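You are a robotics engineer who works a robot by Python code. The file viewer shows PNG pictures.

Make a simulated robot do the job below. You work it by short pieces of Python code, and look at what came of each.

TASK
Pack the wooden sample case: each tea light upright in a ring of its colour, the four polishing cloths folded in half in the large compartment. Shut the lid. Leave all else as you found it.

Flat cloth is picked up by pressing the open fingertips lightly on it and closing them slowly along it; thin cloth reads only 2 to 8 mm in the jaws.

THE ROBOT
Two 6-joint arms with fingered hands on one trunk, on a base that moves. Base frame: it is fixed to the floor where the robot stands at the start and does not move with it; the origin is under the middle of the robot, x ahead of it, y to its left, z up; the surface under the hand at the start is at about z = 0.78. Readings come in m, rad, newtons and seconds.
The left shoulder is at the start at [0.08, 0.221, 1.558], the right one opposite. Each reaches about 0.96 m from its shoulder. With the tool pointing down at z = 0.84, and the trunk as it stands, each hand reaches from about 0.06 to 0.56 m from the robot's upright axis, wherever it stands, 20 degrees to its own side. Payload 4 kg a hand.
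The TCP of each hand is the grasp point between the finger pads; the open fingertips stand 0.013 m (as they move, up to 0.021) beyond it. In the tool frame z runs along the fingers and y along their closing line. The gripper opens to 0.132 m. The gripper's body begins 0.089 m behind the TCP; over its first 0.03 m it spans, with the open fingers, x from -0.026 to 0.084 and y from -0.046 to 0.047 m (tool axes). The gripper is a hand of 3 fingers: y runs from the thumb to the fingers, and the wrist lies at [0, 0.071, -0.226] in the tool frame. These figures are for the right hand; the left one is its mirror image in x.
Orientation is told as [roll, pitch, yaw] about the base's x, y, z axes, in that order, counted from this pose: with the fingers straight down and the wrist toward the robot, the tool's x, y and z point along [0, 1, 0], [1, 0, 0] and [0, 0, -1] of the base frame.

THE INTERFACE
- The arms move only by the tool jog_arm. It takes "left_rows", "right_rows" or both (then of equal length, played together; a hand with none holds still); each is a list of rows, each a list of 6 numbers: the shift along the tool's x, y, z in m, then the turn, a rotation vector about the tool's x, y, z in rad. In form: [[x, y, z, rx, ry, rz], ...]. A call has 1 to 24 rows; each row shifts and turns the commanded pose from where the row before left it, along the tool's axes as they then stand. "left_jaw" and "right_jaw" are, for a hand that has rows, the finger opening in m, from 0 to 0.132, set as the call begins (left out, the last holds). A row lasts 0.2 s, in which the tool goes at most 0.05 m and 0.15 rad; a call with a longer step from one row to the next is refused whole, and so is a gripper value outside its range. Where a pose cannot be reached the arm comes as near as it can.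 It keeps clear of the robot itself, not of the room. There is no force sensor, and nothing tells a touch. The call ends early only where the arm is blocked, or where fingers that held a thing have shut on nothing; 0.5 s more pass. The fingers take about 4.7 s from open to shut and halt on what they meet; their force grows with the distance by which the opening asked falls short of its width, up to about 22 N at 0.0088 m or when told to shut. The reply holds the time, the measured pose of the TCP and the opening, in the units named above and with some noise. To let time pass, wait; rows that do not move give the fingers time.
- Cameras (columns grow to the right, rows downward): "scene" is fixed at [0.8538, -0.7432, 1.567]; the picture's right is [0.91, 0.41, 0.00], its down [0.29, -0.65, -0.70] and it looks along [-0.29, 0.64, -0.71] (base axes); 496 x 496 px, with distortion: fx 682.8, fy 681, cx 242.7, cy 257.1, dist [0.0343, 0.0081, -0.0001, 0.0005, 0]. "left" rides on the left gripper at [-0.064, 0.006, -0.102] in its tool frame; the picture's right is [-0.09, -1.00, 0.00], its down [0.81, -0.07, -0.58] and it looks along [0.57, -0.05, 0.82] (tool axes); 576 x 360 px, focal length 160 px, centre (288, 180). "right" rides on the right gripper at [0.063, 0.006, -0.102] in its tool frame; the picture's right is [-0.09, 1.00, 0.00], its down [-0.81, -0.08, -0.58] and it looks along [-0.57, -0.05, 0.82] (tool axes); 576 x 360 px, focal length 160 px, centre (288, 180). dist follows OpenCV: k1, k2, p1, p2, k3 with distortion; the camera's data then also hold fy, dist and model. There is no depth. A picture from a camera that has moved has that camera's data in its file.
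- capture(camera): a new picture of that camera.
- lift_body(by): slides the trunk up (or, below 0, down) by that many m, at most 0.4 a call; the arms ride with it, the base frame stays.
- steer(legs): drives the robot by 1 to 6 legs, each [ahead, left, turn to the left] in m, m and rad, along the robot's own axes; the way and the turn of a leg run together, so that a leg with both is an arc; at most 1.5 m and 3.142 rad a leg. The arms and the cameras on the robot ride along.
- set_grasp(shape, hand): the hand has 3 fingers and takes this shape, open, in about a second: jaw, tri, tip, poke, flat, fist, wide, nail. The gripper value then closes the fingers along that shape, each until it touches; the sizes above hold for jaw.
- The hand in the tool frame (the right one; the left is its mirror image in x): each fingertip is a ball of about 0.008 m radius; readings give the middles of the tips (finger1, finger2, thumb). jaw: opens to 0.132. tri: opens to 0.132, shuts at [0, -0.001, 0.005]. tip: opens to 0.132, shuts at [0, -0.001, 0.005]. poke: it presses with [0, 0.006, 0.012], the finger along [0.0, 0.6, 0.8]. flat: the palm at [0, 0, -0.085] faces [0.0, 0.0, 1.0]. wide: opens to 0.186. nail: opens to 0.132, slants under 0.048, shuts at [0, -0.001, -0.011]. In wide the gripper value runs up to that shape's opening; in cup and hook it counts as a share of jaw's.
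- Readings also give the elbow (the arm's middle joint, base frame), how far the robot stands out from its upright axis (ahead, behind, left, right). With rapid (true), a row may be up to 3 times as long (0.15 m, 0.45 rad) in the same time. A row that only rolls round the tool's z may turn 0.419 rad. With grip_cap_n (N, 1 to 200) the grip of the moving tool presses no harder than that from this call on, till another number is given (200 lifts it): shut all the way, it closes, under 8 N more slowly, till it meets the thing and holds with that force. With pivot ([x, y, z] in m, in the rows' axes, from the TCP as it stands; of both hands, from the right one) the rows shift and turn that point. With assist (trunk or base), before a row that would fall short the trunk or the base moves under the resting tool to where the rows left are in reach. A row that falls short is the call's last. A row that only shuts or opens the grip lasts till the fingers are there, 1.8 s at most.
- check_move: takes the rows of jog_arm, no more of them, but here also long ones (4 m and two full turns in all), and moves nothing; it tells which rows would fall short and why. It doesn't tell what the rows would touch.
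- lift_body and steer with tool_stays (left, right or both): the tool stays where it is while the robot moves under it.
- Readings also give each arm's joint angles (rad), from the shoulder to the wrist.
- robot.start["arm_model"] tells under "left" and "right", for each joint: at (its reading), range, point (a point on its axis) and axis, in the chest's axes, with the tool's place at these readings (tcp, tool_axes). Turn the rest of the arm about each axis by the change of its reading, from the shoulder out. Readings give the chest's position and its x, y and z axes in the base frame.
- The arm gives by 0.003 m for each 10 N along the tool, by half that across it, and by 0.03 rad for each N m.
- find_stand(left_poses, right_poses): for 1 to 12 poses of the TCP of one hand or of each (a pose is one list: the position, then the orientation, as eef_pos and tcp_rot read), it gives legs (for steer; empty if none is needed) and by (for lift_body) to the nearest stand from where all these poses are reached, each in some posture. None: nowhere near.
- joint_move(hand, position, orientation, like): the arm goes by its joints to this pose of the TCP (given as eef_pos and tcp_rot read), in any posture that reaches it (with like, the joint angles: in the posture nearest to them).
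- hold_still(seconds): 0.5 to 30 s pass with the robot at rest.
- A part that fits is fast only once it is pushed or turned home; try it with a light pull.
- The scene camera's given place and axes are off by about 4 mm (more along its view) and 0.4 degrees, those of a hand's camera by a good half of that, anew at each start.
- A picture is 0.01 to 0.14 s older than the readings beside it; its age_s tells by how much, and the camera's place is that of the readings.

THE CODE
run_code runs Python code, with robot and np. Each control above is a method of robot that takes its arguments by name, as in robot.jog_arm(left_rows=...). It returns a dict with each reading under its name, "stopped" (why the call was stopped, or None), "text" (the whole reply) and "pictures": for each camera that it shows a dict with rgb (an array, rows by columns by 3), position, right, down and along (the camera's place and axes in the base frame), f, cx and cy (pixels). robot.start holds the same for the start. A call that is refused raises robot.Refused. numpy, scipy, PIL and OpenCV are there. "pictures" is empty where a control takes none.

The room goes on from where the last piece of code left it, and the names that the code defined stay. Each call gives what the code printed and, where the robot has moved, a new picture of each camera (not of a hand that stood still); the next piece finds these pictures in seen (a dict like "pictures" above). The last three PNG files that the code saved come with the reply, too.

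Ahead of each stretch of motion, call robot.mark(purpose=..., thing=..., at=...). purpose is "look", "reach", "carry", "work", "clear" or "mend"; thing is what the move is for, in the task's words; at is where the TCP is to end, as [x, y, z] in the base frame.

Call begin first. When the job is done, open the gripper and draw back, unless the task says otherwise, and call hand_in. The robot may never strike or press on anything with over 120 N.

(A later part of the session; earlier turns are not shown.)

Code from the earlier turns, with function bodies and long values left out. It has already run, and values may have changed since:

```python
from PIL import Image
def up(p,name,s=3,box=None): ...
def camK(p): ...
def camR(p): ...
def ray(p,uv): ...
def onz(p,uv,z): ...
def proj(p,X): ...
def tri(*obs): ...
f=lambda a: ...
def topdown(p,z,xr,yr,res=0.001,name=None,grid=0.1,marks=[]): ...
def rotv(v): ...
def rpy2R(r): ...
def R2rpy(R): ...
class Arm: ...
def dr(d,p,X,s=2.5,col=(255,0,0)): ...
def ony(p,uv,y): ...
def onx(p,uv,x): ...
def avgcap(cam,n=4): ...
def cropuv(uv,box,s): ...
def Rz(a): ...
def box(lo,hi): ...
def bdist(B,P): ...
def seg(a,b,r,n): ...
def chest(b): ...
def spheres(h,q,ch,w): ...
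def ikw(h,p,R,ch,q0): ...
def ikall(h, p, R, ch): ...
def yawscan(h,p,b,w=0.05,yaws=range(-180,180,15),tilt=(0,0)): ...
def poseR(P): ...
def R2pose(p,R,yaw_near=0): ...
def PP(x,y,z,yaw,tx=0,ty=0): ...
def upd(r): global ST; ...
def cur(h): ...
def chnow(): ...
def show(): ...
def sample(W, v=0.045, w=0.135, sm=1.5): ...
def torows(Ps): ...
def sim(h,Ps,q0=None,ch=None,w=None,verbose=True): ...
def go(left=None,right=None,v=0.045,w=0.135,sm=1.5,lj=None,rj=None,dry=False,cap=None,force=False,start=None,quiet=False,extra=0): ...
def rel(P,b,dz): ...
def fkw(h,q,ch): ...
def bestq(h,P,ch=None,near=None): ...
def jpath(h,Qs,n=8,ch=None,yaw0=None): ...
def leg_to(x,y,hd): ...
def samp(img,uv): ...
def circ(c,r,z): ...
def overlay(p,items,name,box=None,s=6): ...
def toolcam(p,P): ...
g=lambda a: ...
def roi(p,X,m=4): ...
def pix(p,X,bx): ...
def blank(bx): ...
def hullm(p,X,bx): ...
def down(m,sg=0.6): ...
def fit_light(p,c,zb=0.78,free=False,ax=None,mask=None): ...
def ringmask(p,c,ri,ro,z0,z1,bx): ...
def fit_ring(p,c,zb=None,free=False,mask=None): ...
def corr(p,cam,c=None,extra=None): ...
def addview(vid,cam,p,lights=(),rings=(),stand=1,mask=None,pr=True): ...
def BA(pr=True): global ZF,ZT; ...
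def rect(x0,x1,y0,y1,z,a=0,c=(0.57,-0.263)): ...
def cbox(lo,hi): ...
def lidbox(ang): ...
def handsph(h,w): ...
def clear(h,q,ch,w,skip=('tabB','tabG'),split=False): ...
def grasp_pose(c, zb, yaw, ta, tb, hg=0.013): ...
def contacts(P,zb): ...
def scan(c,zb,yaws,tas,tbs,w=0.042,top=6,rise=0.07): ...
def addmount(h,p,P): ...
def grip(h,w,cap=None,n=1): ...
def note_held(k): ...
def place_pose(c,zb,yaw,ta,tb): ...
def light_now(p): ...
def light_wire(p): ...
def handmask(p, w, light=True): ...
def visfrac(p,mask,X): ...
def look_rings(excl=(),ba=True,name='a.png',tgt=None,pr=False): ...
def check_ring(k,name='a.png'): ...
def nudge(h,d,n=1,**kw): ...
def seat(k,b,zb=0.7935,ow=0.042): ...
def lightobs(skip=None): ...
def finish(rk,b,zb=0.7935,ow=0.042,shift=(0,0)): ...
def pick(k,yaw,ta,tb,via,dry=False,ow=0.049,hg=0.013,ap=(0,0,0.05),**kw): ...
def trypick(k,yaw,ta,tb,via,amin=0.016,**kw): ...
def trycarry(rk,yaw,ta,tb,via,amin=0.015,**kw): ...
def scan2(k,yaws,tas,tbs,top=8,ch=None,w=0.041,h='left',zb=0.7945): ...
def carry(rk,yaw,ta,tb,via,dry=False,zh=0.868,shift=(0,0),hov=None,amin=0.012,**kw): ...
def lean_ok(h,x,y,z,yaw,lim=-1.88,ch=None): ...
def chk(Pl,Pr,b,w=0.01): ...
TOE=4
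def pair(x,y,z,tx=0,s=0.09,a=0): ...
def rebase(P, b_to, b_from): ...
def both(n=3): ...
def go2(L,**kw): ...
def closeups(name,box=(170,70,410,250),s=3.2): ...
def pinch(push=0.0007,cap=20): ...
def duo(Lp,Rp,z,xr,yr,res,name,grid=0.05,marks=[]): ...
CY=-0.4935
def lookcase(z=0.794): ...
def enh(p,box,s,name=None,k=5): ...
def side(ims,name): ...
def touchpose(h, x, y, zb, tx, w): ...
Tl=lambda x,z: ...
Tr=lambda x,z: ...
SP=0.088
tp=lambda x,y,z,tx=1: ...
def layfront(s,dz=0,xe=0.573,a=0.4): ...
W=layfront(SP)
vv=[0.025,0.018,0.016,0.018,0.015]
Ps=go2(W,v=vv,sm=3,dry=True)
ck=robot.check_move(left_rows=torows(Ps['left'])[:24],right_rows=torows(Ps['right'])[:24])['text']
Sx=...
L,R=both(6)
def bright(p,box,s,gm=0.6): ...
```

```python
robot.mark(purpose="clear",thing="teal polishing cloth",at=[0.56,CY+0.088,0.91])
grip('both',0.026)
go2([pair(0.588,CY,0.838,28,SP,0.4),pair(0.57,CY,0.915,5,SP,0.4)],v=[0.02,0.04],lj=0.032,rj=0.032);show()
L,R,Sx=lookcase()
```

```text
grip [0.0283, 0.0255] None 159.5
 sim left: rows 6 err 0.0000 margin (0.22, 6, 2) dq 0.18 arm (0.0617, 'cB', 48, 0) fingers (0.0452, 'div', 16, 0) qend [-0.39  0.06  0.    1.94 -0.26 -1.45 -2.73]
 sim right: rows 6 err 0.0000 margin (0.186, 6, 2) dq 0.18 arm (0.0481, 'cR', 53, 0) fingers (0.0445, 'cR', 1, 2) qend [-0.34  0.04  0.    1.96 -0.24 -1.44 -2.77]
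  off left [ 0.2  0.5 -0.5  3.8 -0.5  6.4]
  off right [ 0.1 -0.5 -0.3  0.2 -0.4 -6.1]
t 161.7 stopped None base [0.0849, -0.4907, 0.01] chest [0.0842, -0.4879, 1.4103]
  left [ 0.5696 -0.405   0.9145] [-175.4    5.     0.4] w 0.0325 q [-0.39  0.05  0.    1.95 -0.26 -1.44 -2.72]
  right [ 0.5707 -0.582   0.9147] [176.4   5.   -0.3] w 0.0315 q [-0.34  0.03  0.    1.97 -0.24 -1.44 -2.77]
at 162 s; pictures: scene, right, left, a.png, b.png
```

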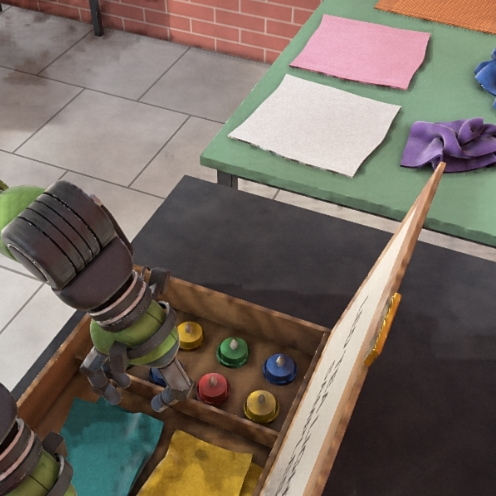

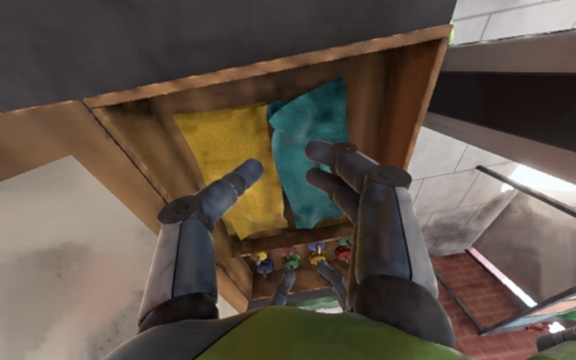

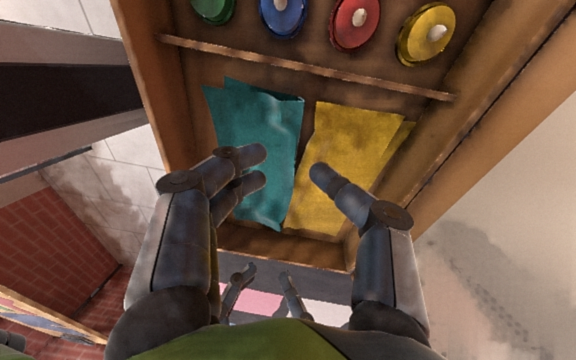

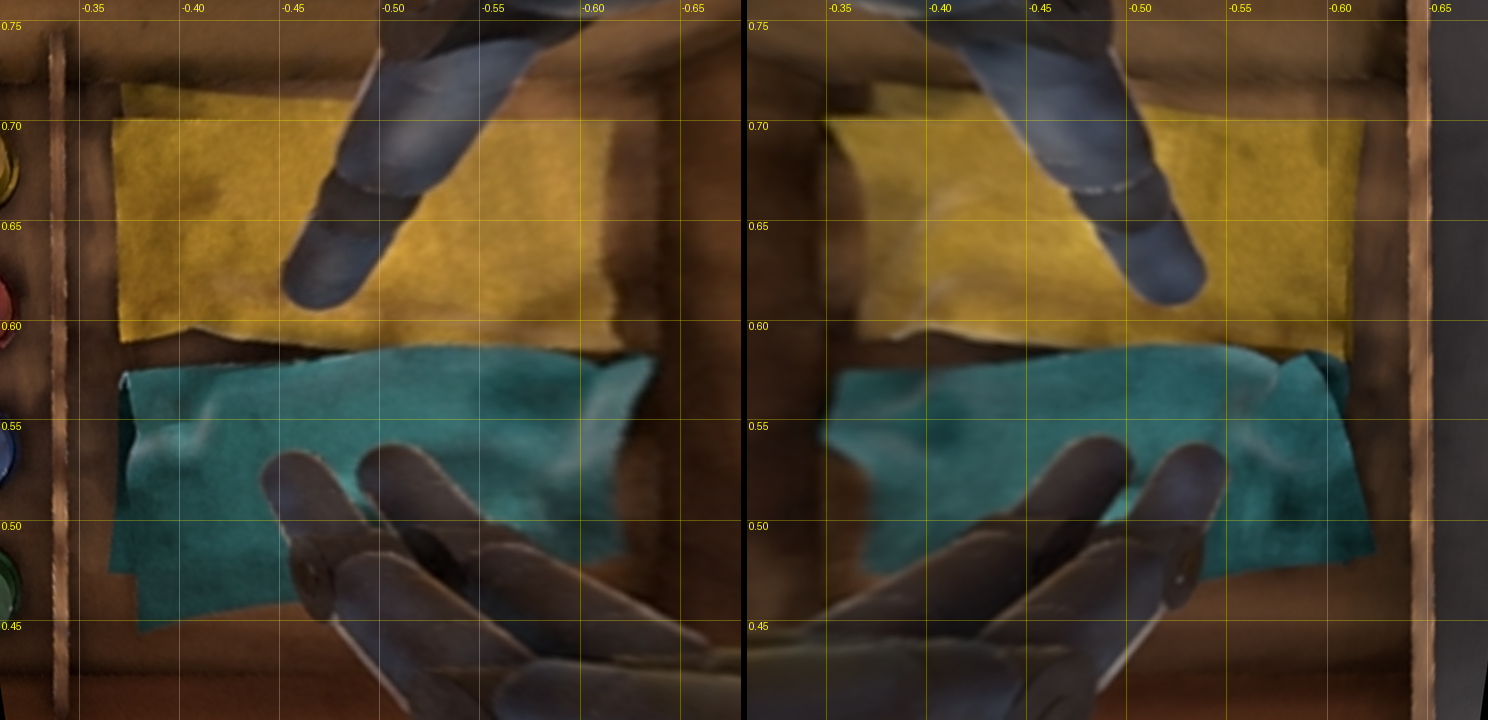

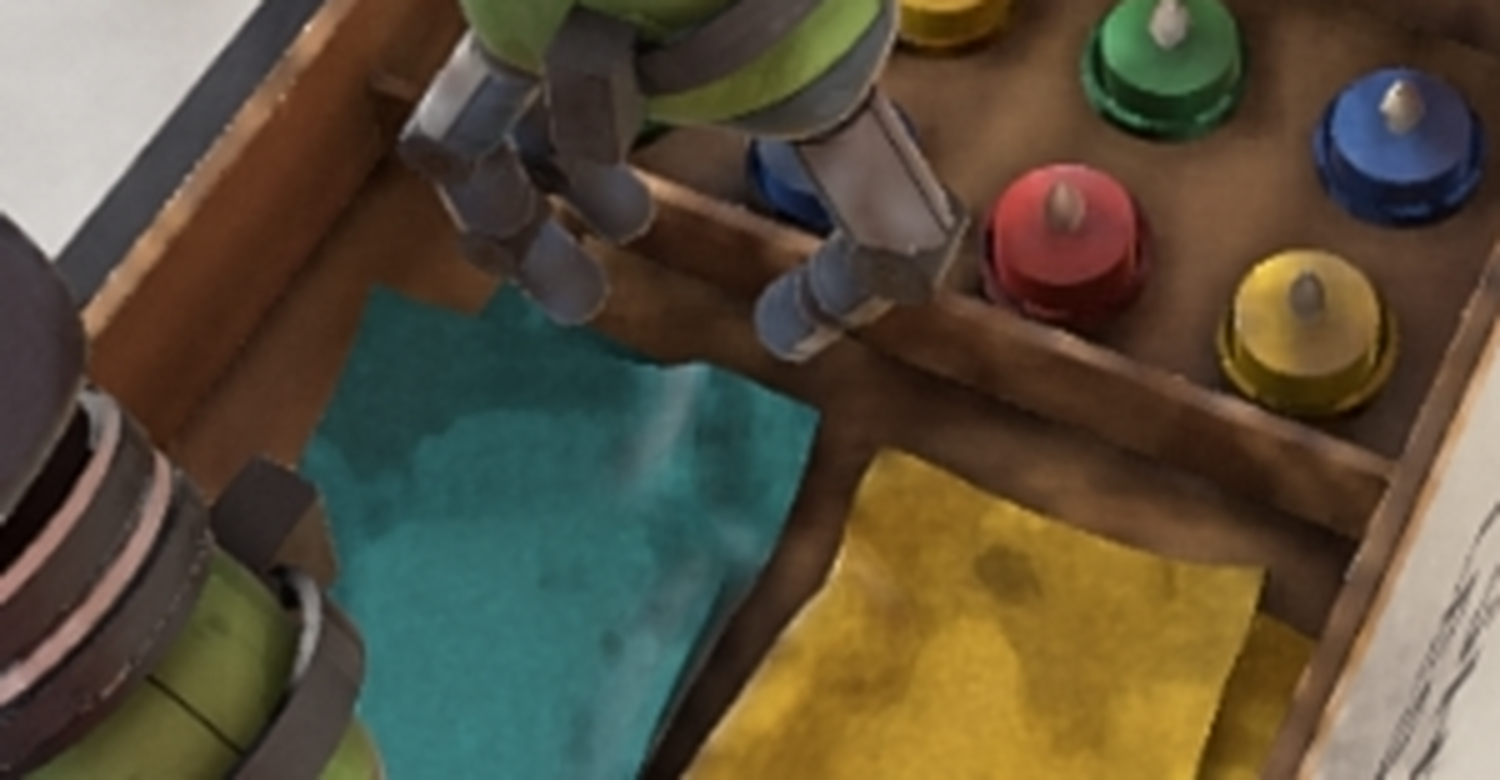

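```python
L,R=both(8)
side([bright(L,(190,65,325,245),5.5),bright(R,(240,65,365,245),5.5)],'a.png')
side([bright(R,(255,72,355,150),14)],'b.png')
```

```text
at 162 s; pictures: a.png, b.png
```

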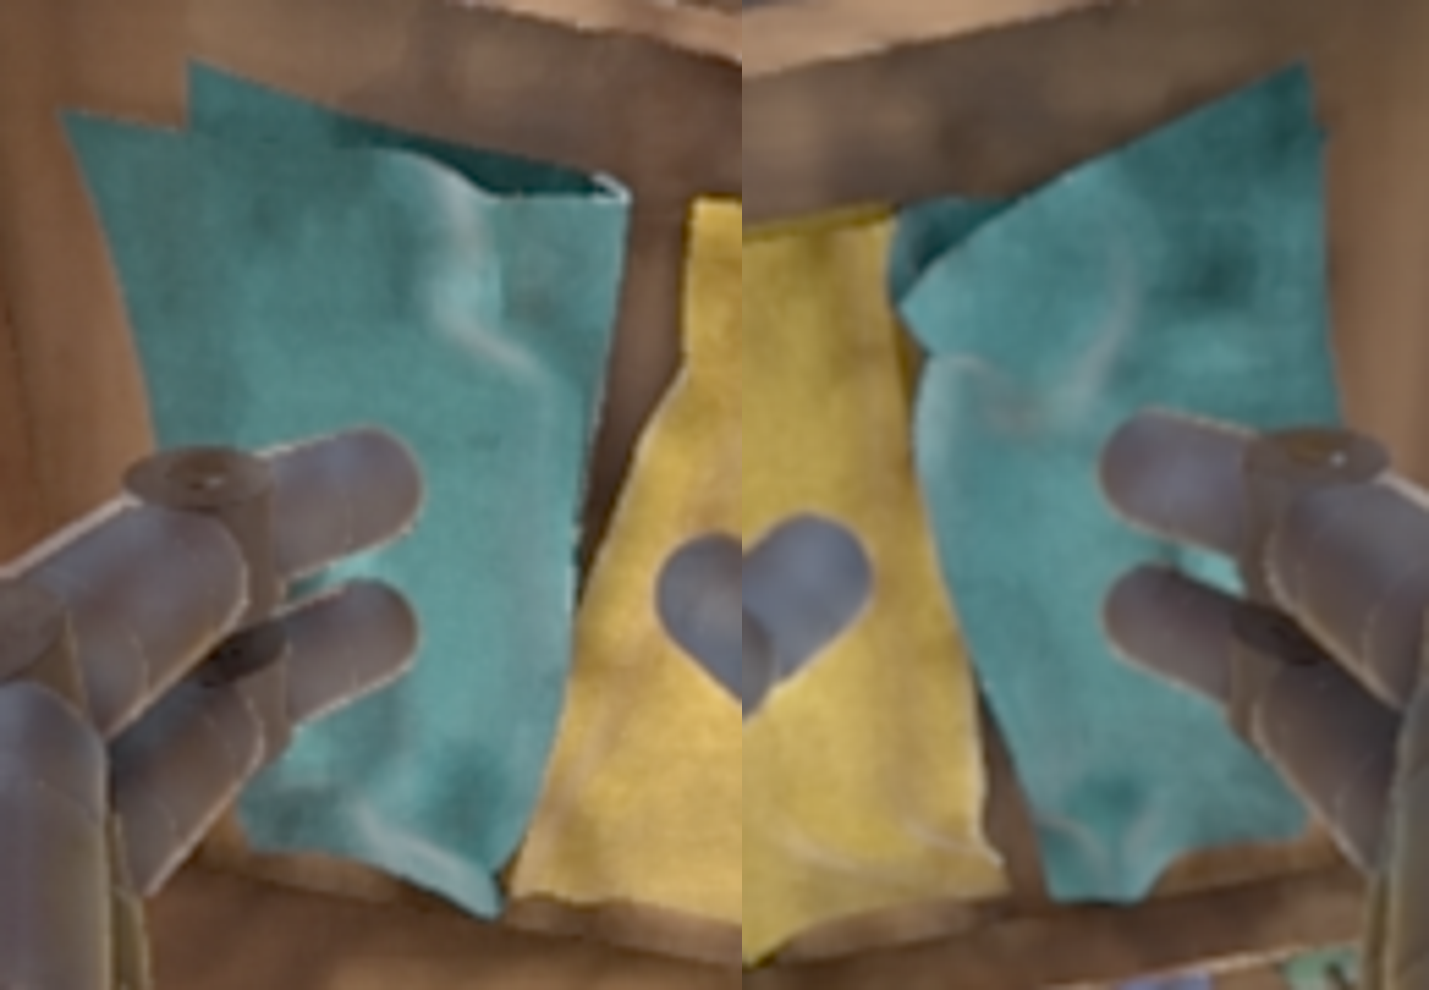

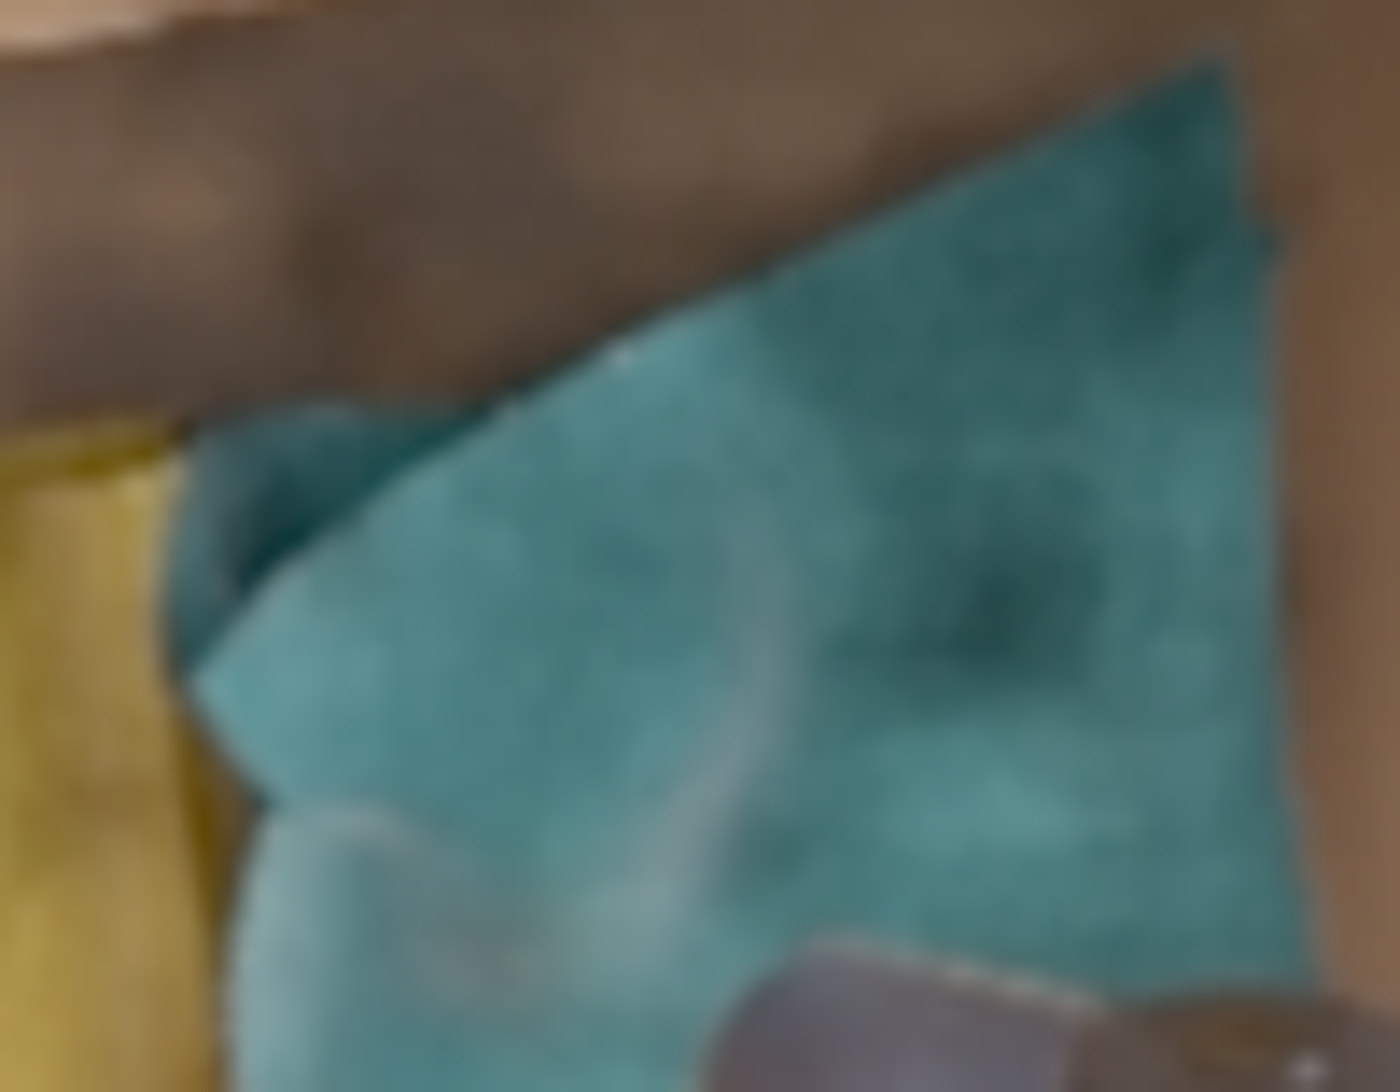

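```python
lu=lambda uv:cropuv(uv,(190,65),5.5);ru=lambda uv:cropuv((uv[0]-742,uv[1]),(240,65),5.5)
print('right apex',tri((L,lu((497,915))),(R,ru((900,307)))))
print('left apex',tri((L,lu((629,203))),(R,ru((1052,898)))),tri((L,lu((629,203))),(Sx,cropuv((820,408),(0,340),5))))
print('left hump',tri((L,lu((440,160))),(Sx,cropuv((690,363),(0,340),5))))
print('left top corner',tri((L,lu((60,108))),(Sx,cropuv((374,284),(0,340),5))))
print('left bottom corner',onz(L,lu((190,58)),0.792))
print('right top corner',tri((L,lu((246,848))),(R,ru((1303,62)))),'bottom',onz(R,ru((1327,132)),0.792))
```

```text
right apex (array([ 0.5804, -0.596 ,  0.8229]), [0.0003, 0.0003])
left apex (array([ 0.5742, -0.372 ,  0.8056]), [0.0001, 0.0001]) (array([ 0.5736, -0.372 ,  0.8077]), [0.0006, 0.0006])
left hump (array([ 0.5329, -0.3715,  0.8016]), [0.001, 0.001])
left top corner (array([ 0.4411, -0.3792,  0.7905]), [0.0007, 0.0007])
left bottom corner [ 0.4735 -0.3637  0.792 ]
right top corner (array([ 0.482 , -0.6238,  0.7922]), [0.0015, 0.0015]) bottom [ 0.4774 -0.6091  0.792 ]
at 162 s; pictures: none, as the robot has not moved
```

```python
def thumbpose(h,x,y,zb,tx,w):
    P=PP(0,0,0,(-180+TOE) if h=='left' else (180-TOE),tx,0);P[:3]=np.array([x,y,zb+0.008])-poseR(P)@np.array([0,-w/2-0.0085,0.004]);return P
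Th=lambda x,z:thumbpose('right',x,-0.588,z,20,0.02)
robot.mark(purpose="work",thing="teal polishing cloth",at=[float(v) for v in Th(0.488,0.7915)[:3]])
go(None,[Th(0.518,0.82),Th(0.516,0.7915),Th(0.512,0.7915),Th(0.487,0.7915)],v=[0.04,0.012,0.005,0.009],rj=0.02,sm=1);show()
L,R,Sx=lookcase()
```

```text
sim right: rows 10 err 0.0002 margin (0.238, 6, 1) dq 0.06 arm (0.0486, 'cR', 53, 10) fingers (0.0147, 'cF', 8, 10) qend [-0.37 -0.1   0.    1.83 -0.17 -1.42 -2.7 ]
  off right [ 1.3 -0.9  1.2 -1.  -8.   2.8]
t 164.3 stopped None base [0.0849, -0.4907, 0.01] chest [0.0839, -0.4878, 1.4103]
  left [ 0.5694 -0.4049  0.9144] [-175.4    5.     0.4] w 0.0325 q [-0.39  0.05  0.    1.95 -0.26 -1.44 -2.72]
  right [ 0.4723 -0.5876  0.8108] [175.9  19.5   0.2] w 0.0213 q [-0.37 -0.11  0.    1.83 -0.18 -1.41 -2.7 ]
at 164 s; pictures: scene, right, a.png, b.png
```

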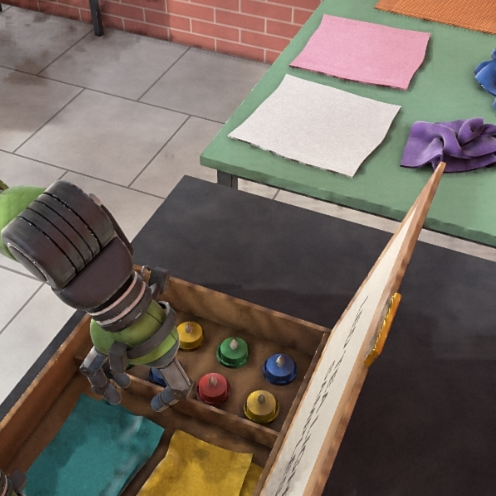

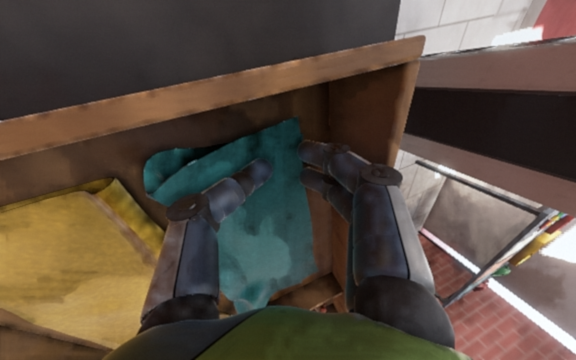

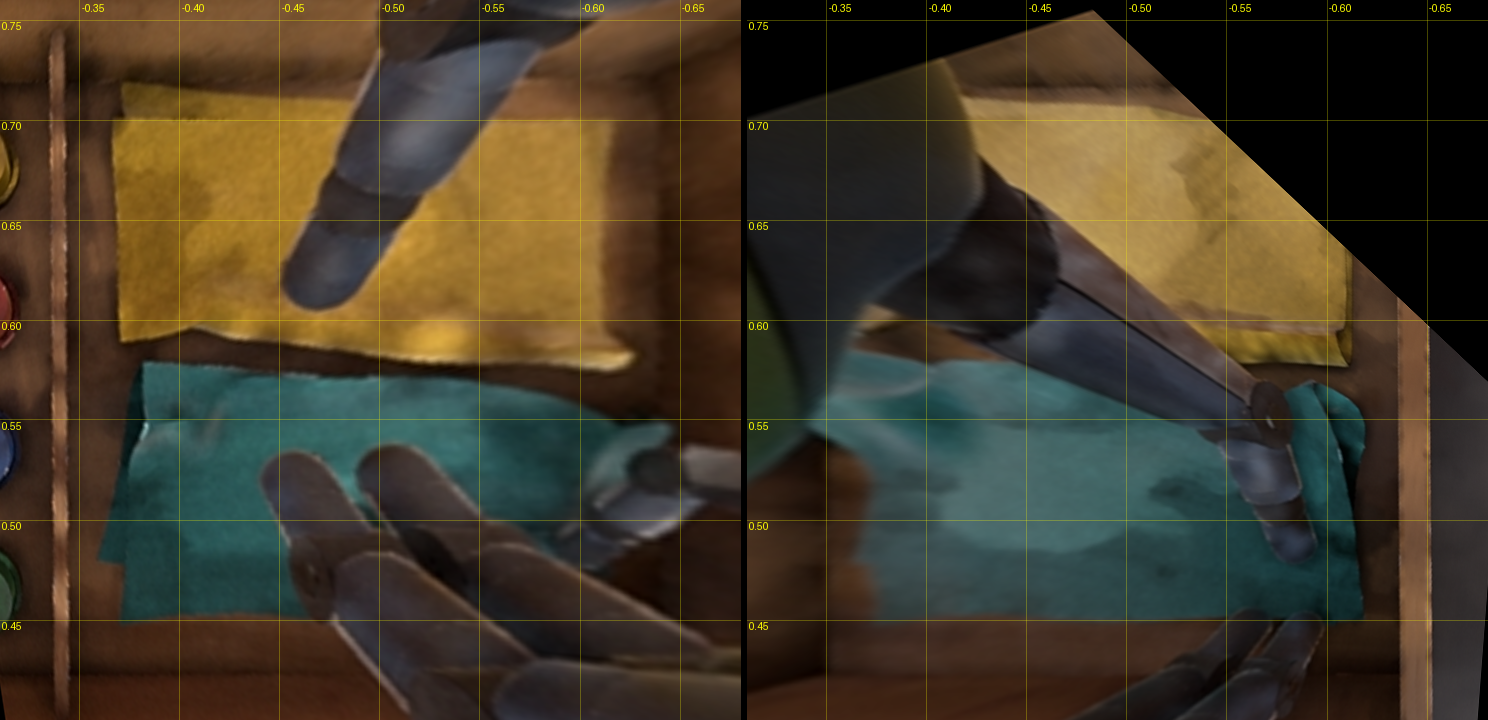

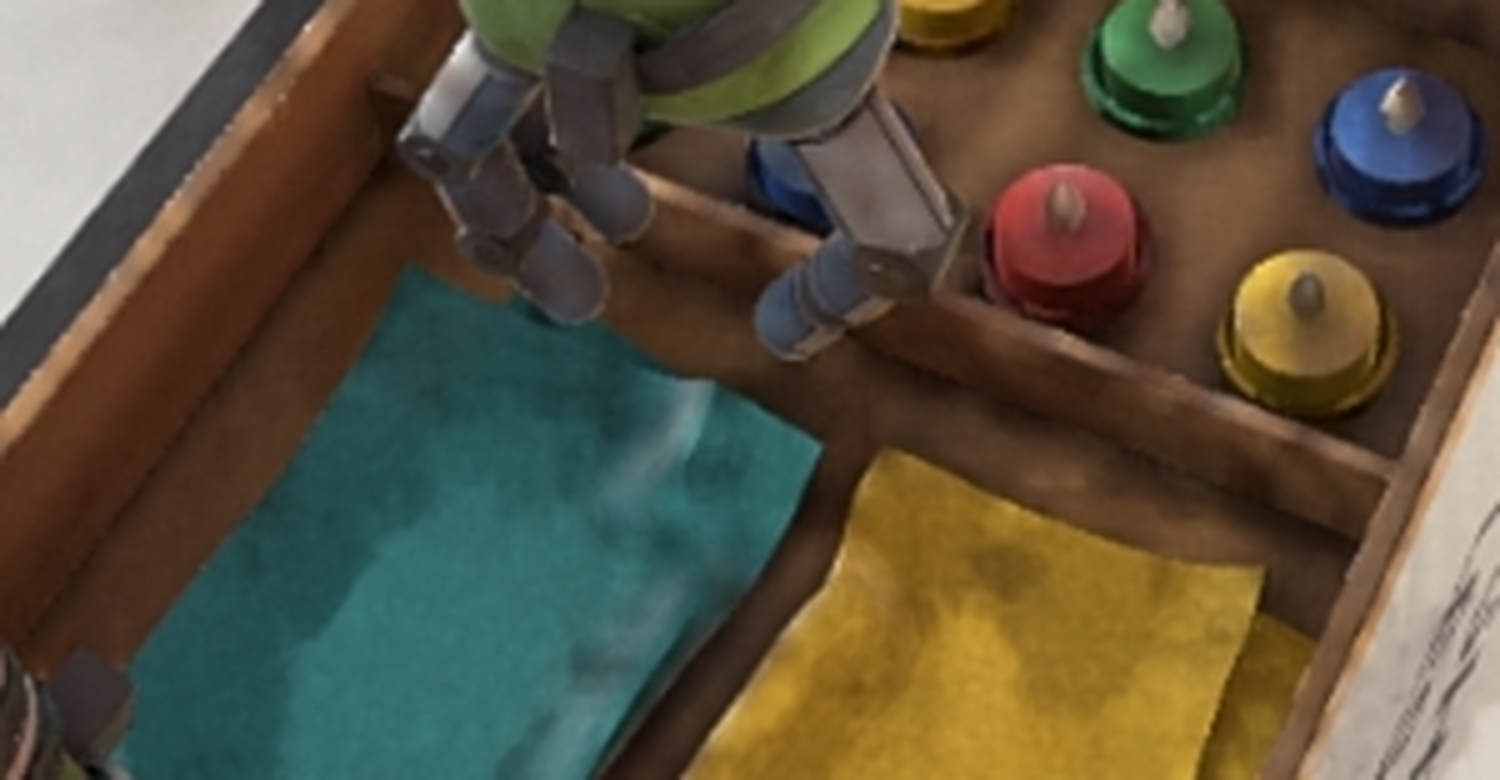

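```python
L,R=both(8)
side([bright(R,(60,100,320,250),5.5)],'a.png');side([bright(L,(190,65,420,245),6)],'b.png')
```

```text
at 164 s; pictures: a.png, b.png
```

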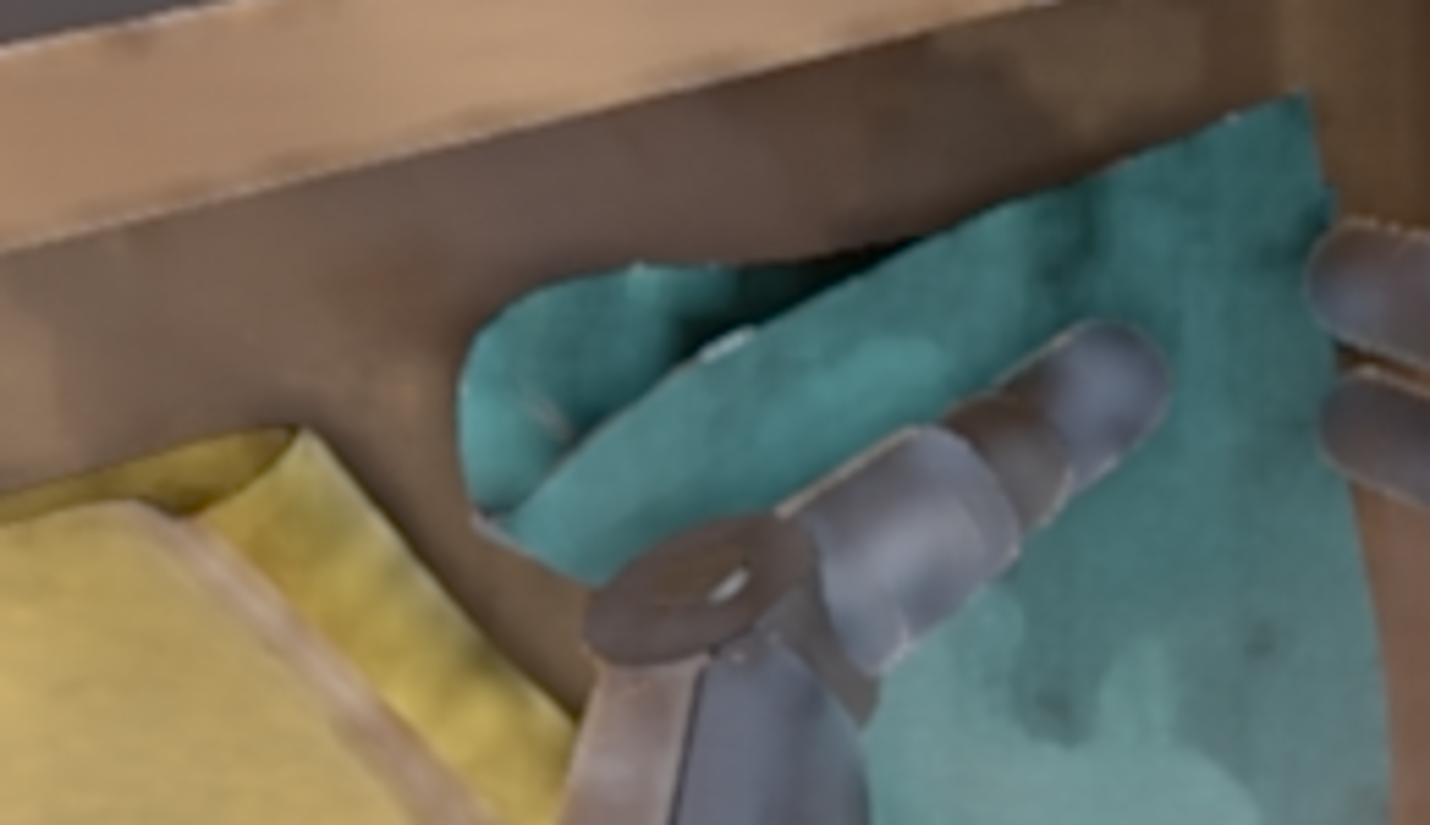

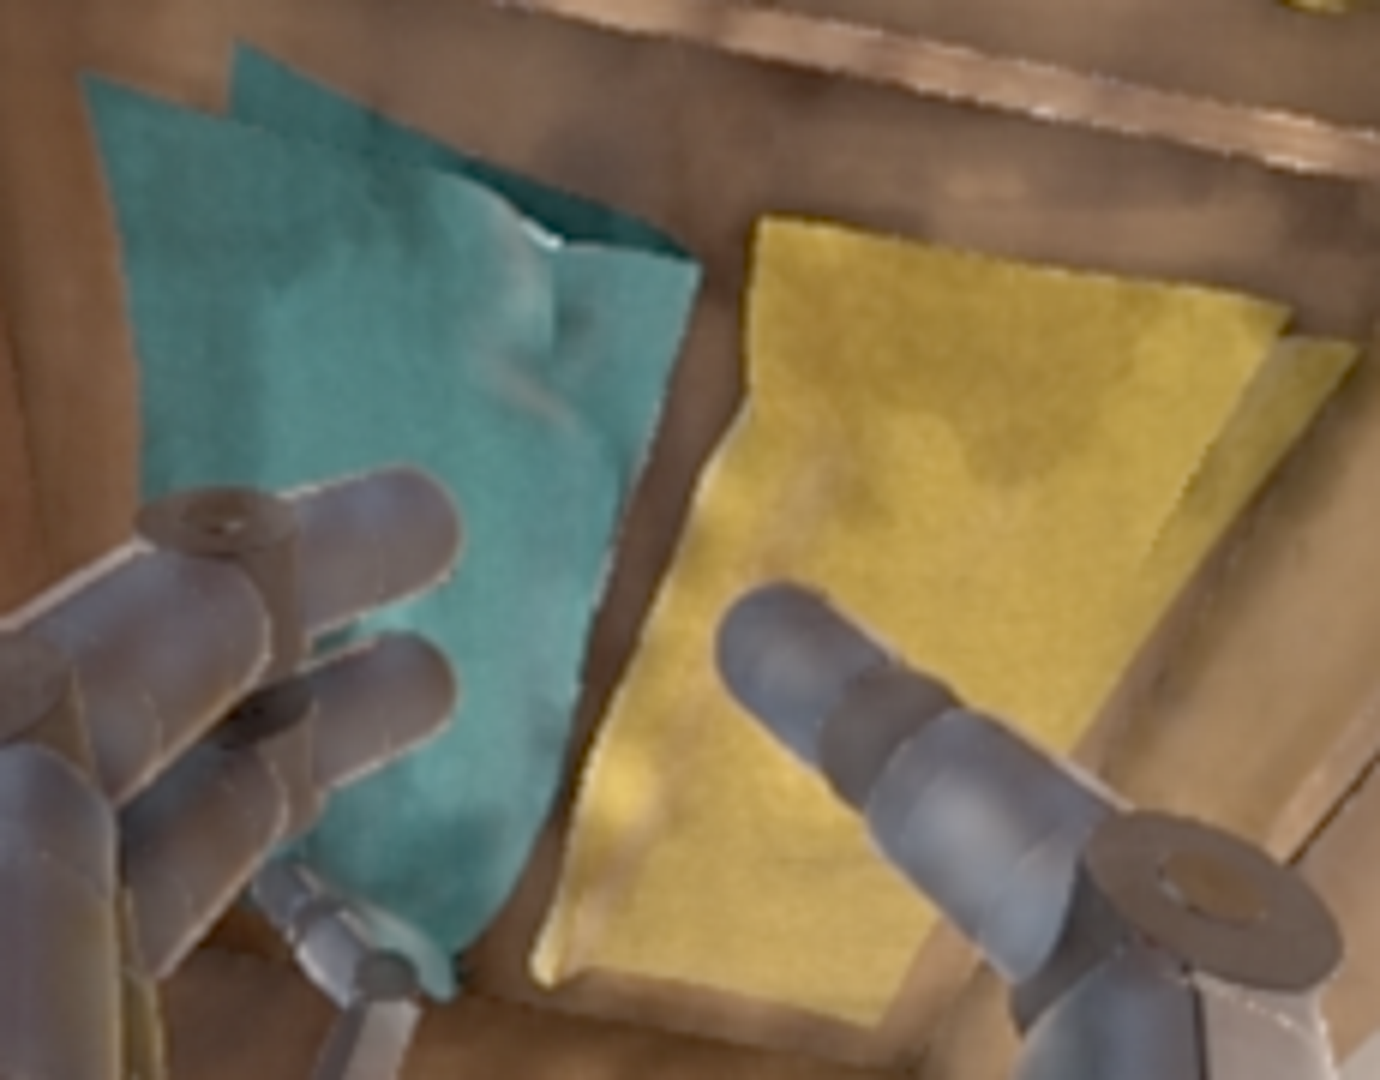

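```python
Pt=lambda x,z,tx=1:PP(x,-0.592,z,176,tx,0)
robot.mark(purpose="work",thing="teal polishing cloth",at=[0.545,-0.592,0.809])
c=cur('right')
go(None,[c+[0.004,0,0.025,0,0,0],Pt(0.528,0.848,6),Pt(0.533,0.825),Pt(0.542,0.8085)],v=[0.03,0.035,0.02,0.01],sm=1);show()
L,R=both(4);side([bright(R,(170,90,400,220),6)],'c.png')
robot.mark(purpose="clear",thing="teal polishing cloth",at=[0.54,-0.583,0.94])
cl,cr=cur('left'),cur('right');Pl,Pr=pair(0.535,CY,0.935,1)
go([cl+(Pl-cl)*0.3,Pl],[cr+[0,0.003,0.04,0,0,0],Pr],v=[0.03,0.045],lj=0.045,rj=0.025)
L,R,Sx=lookcase();side([bright(L,(200,65,345,245),5),bright(R,(225,65,365,245),5)],'b.png')
```

```text
sim right: rows 7 err 0.0001 margin (0.284, 6, 2) dq 0.12 arm (0.0503, 'cR', 53, 0) fingers (0.0157, 'cF', 8, 0) qend [-0.36 -0.13  0.    1.82 -0.31 -1.08 -2.64]
  off right [-0.9 -0.3 -1.7  0.2  5.6  0.4]
t 166.2 stopped None base [0.0849, -0.4907, 0.01] chest [0.084, -0.4879, 1.4103]
  left [ 0.5695 -0.405   0.9145] [-175.4    5.     0.4] w 0.0325 q [-0.39  0.05  0.    1.95 -0.26 -1.44 -2.72]
  right [ 0.5411 -0.5923  0.8068] [176.    1.3   0. ] w 0.0203 q [-0.36 -0.13  0.    1.82 -0.31 -1.08 -2.64]
 sim left: rows 5 err 0.0001 margin (0.278, 6, 1) dq 0.05 arm (0.1414, 'lid', 48, 0) fingers (0.0955, 'div', 32, 0) qend [-0.44 -0.04  0.    2.11 -0.31 -1.46 -2.7 ]
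 sim right: rows 5 err 0.0001 margin (0.273, 6, 5) dq 0.11 arm (0.0495, 'cR', 53, 0) fingers (0.0332, 'cR', 10, 0) qend [-0.39 -0.07  0.    2.13 -0.29 -1.45 -2.73]
  off left [-0.3 -0.1 -0.5 -0.3  3.8 -3.5]
  off right [-0.4  0.  -0.4  0.2  5.6  0.4]
at 168 s; pictures: scene, right, left, c.png, a.png, b.png
```

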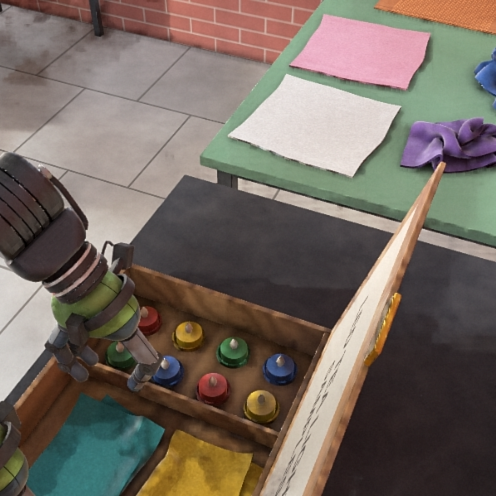

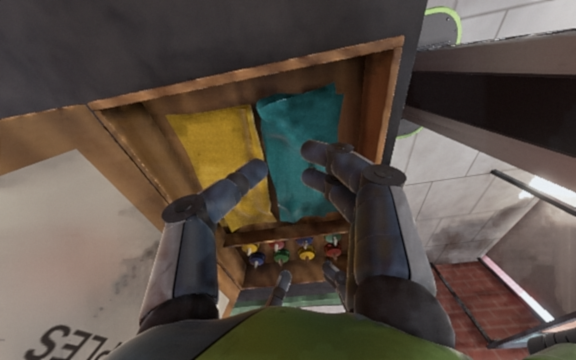

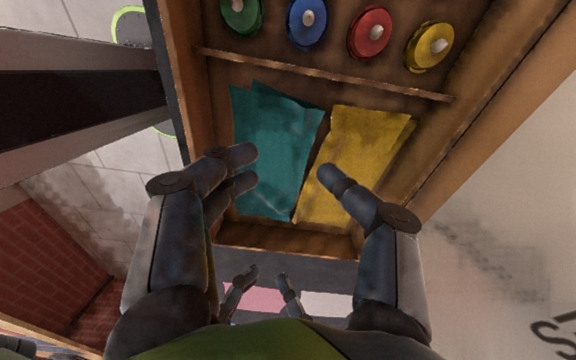

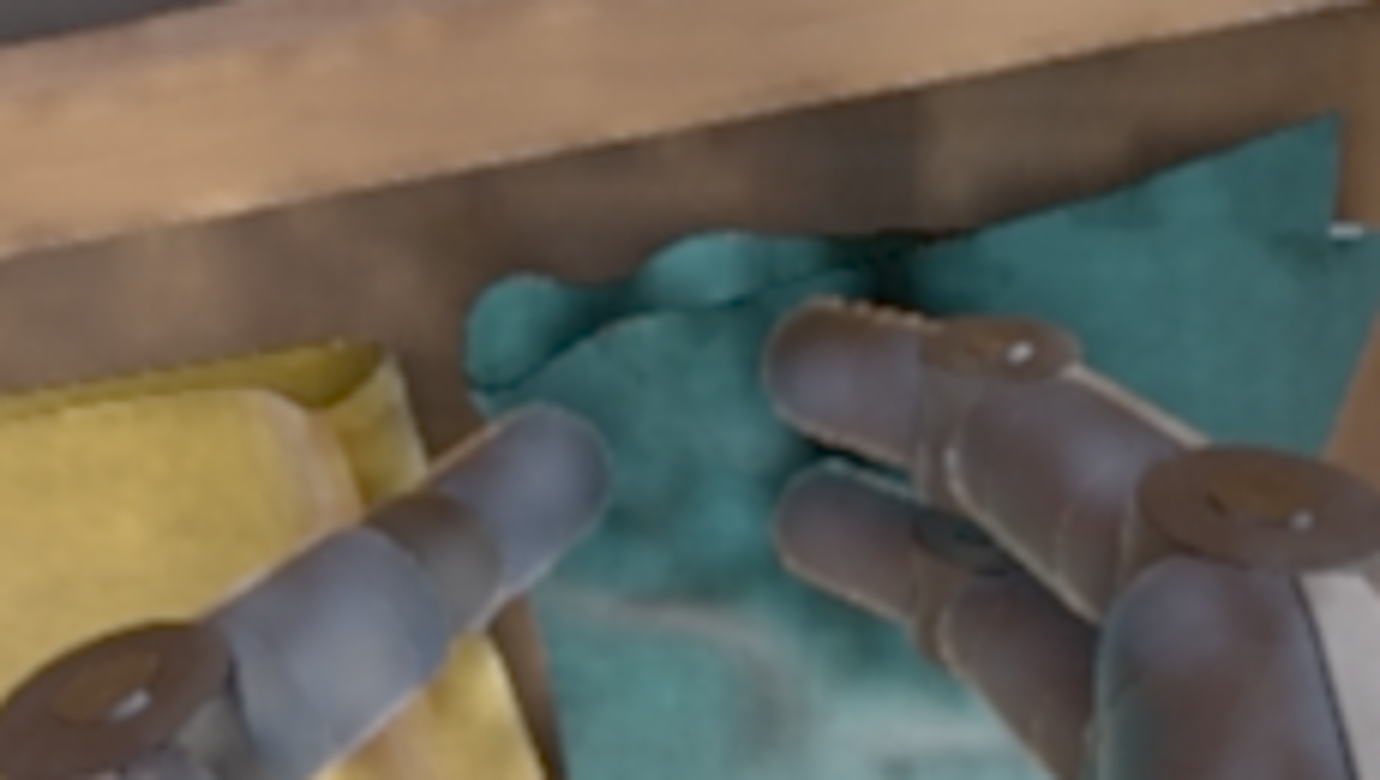

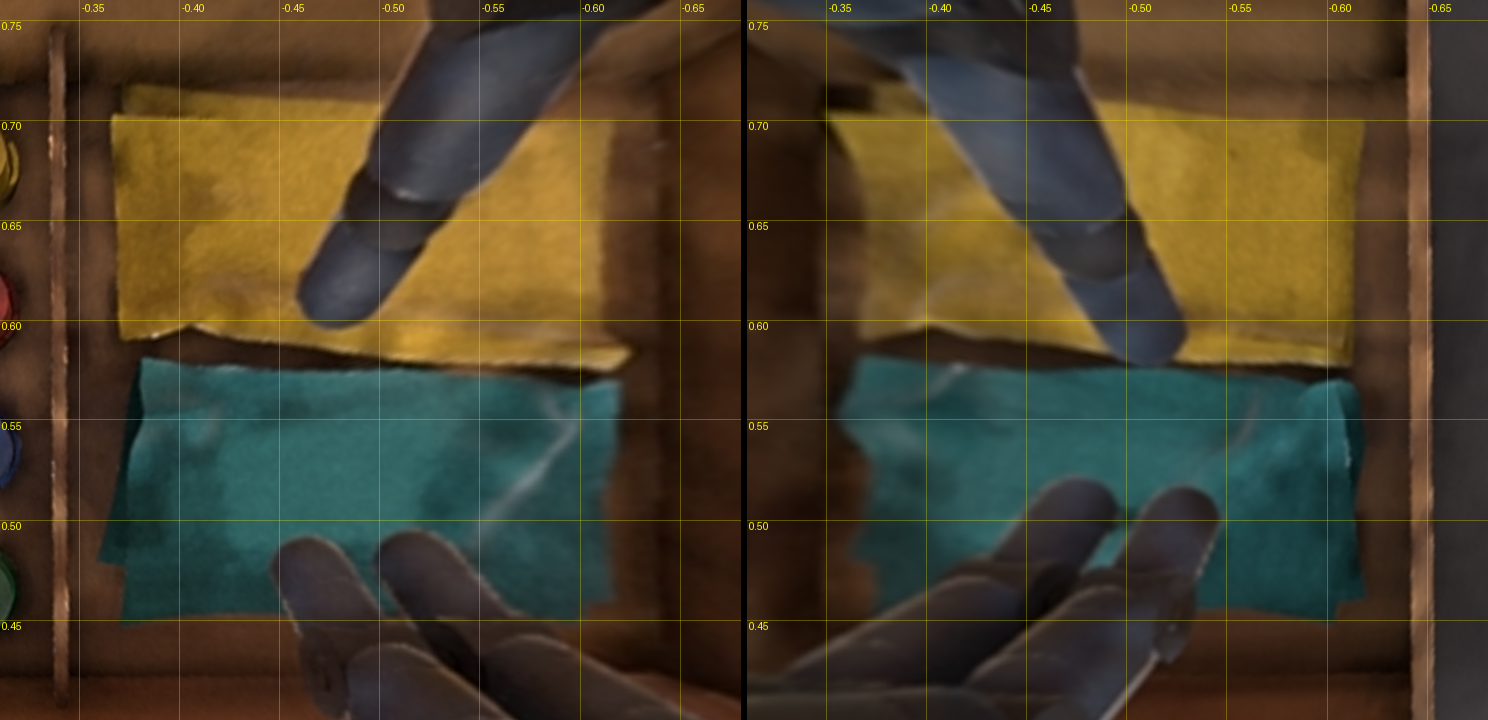

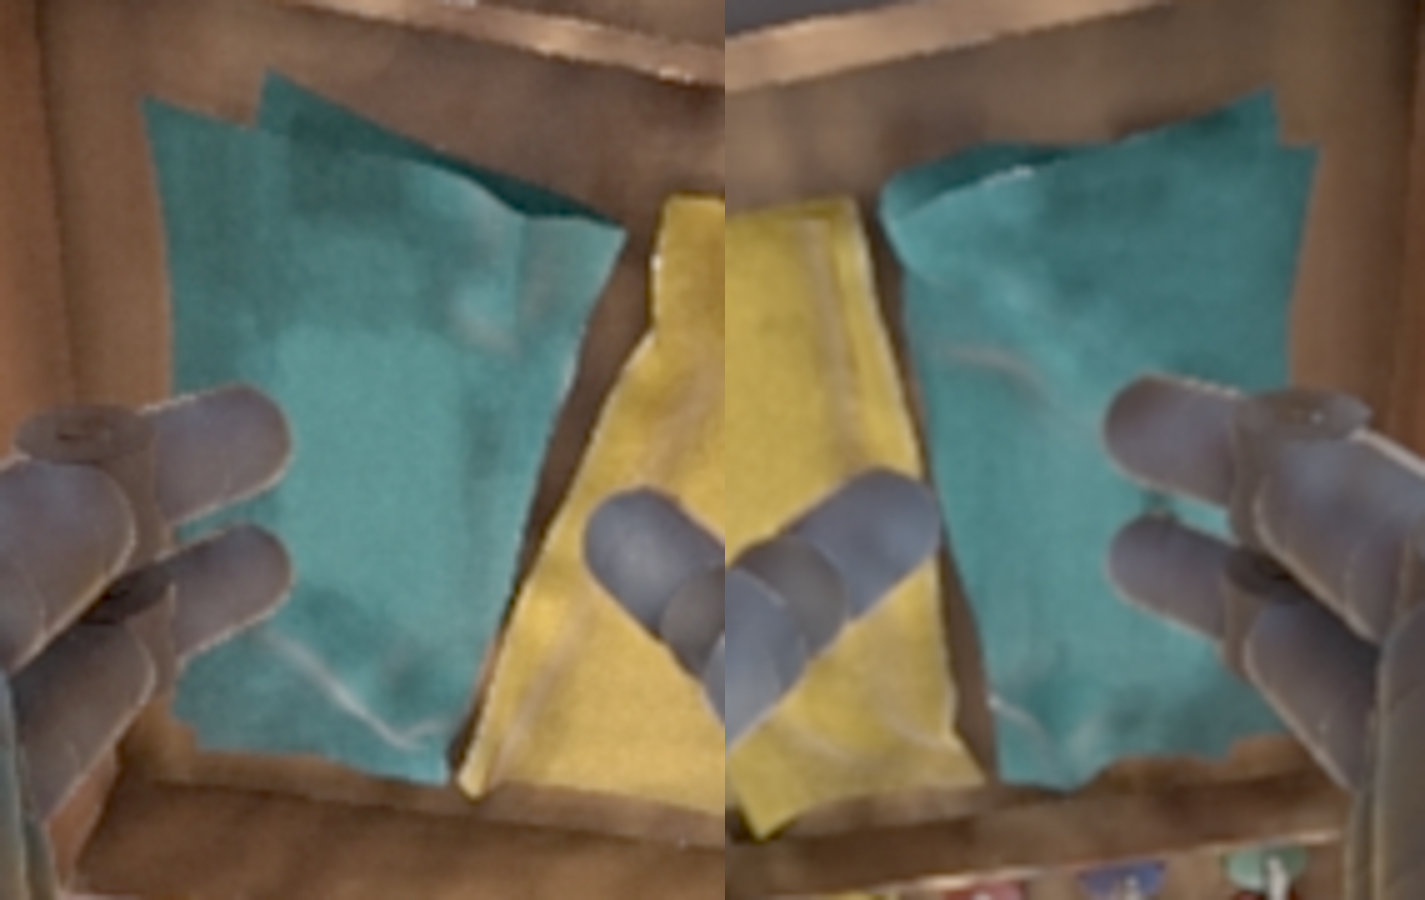

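```python
robot.mark(purpose="reach",thing="pink polishing cloth",at=[0.513,-1.038,0.793])
upd(robot.steer(legs=[leg_to(0.10,-1.118,0)]));show()
L,R=both(3);duo(L,R,0.782,(0.33,1.0),(-1.35,-0.90),0.0006,'a.png')
```

```text
t 171.3 stopped None base [0.0971, -1.1242, 0.009] chest [0.1021, -1.1258, 1.4103]
  left [ 0.553  -1.0407  0.9347] [-175.9    1.2   -0.4] w 0.0445 q [-0.44 -0.05  0.    2.11 -0.32 -1.46 -2.7 ]
  right [ 0.5531 -1.2206  0.9342] [176.1   1.3  -0.2] w 0.0255 q [-0.39 -0.07  0.    2.14 -0.29 -1.45 -2.73]
at 171 s; pictures: scene, right, left, a.png
```

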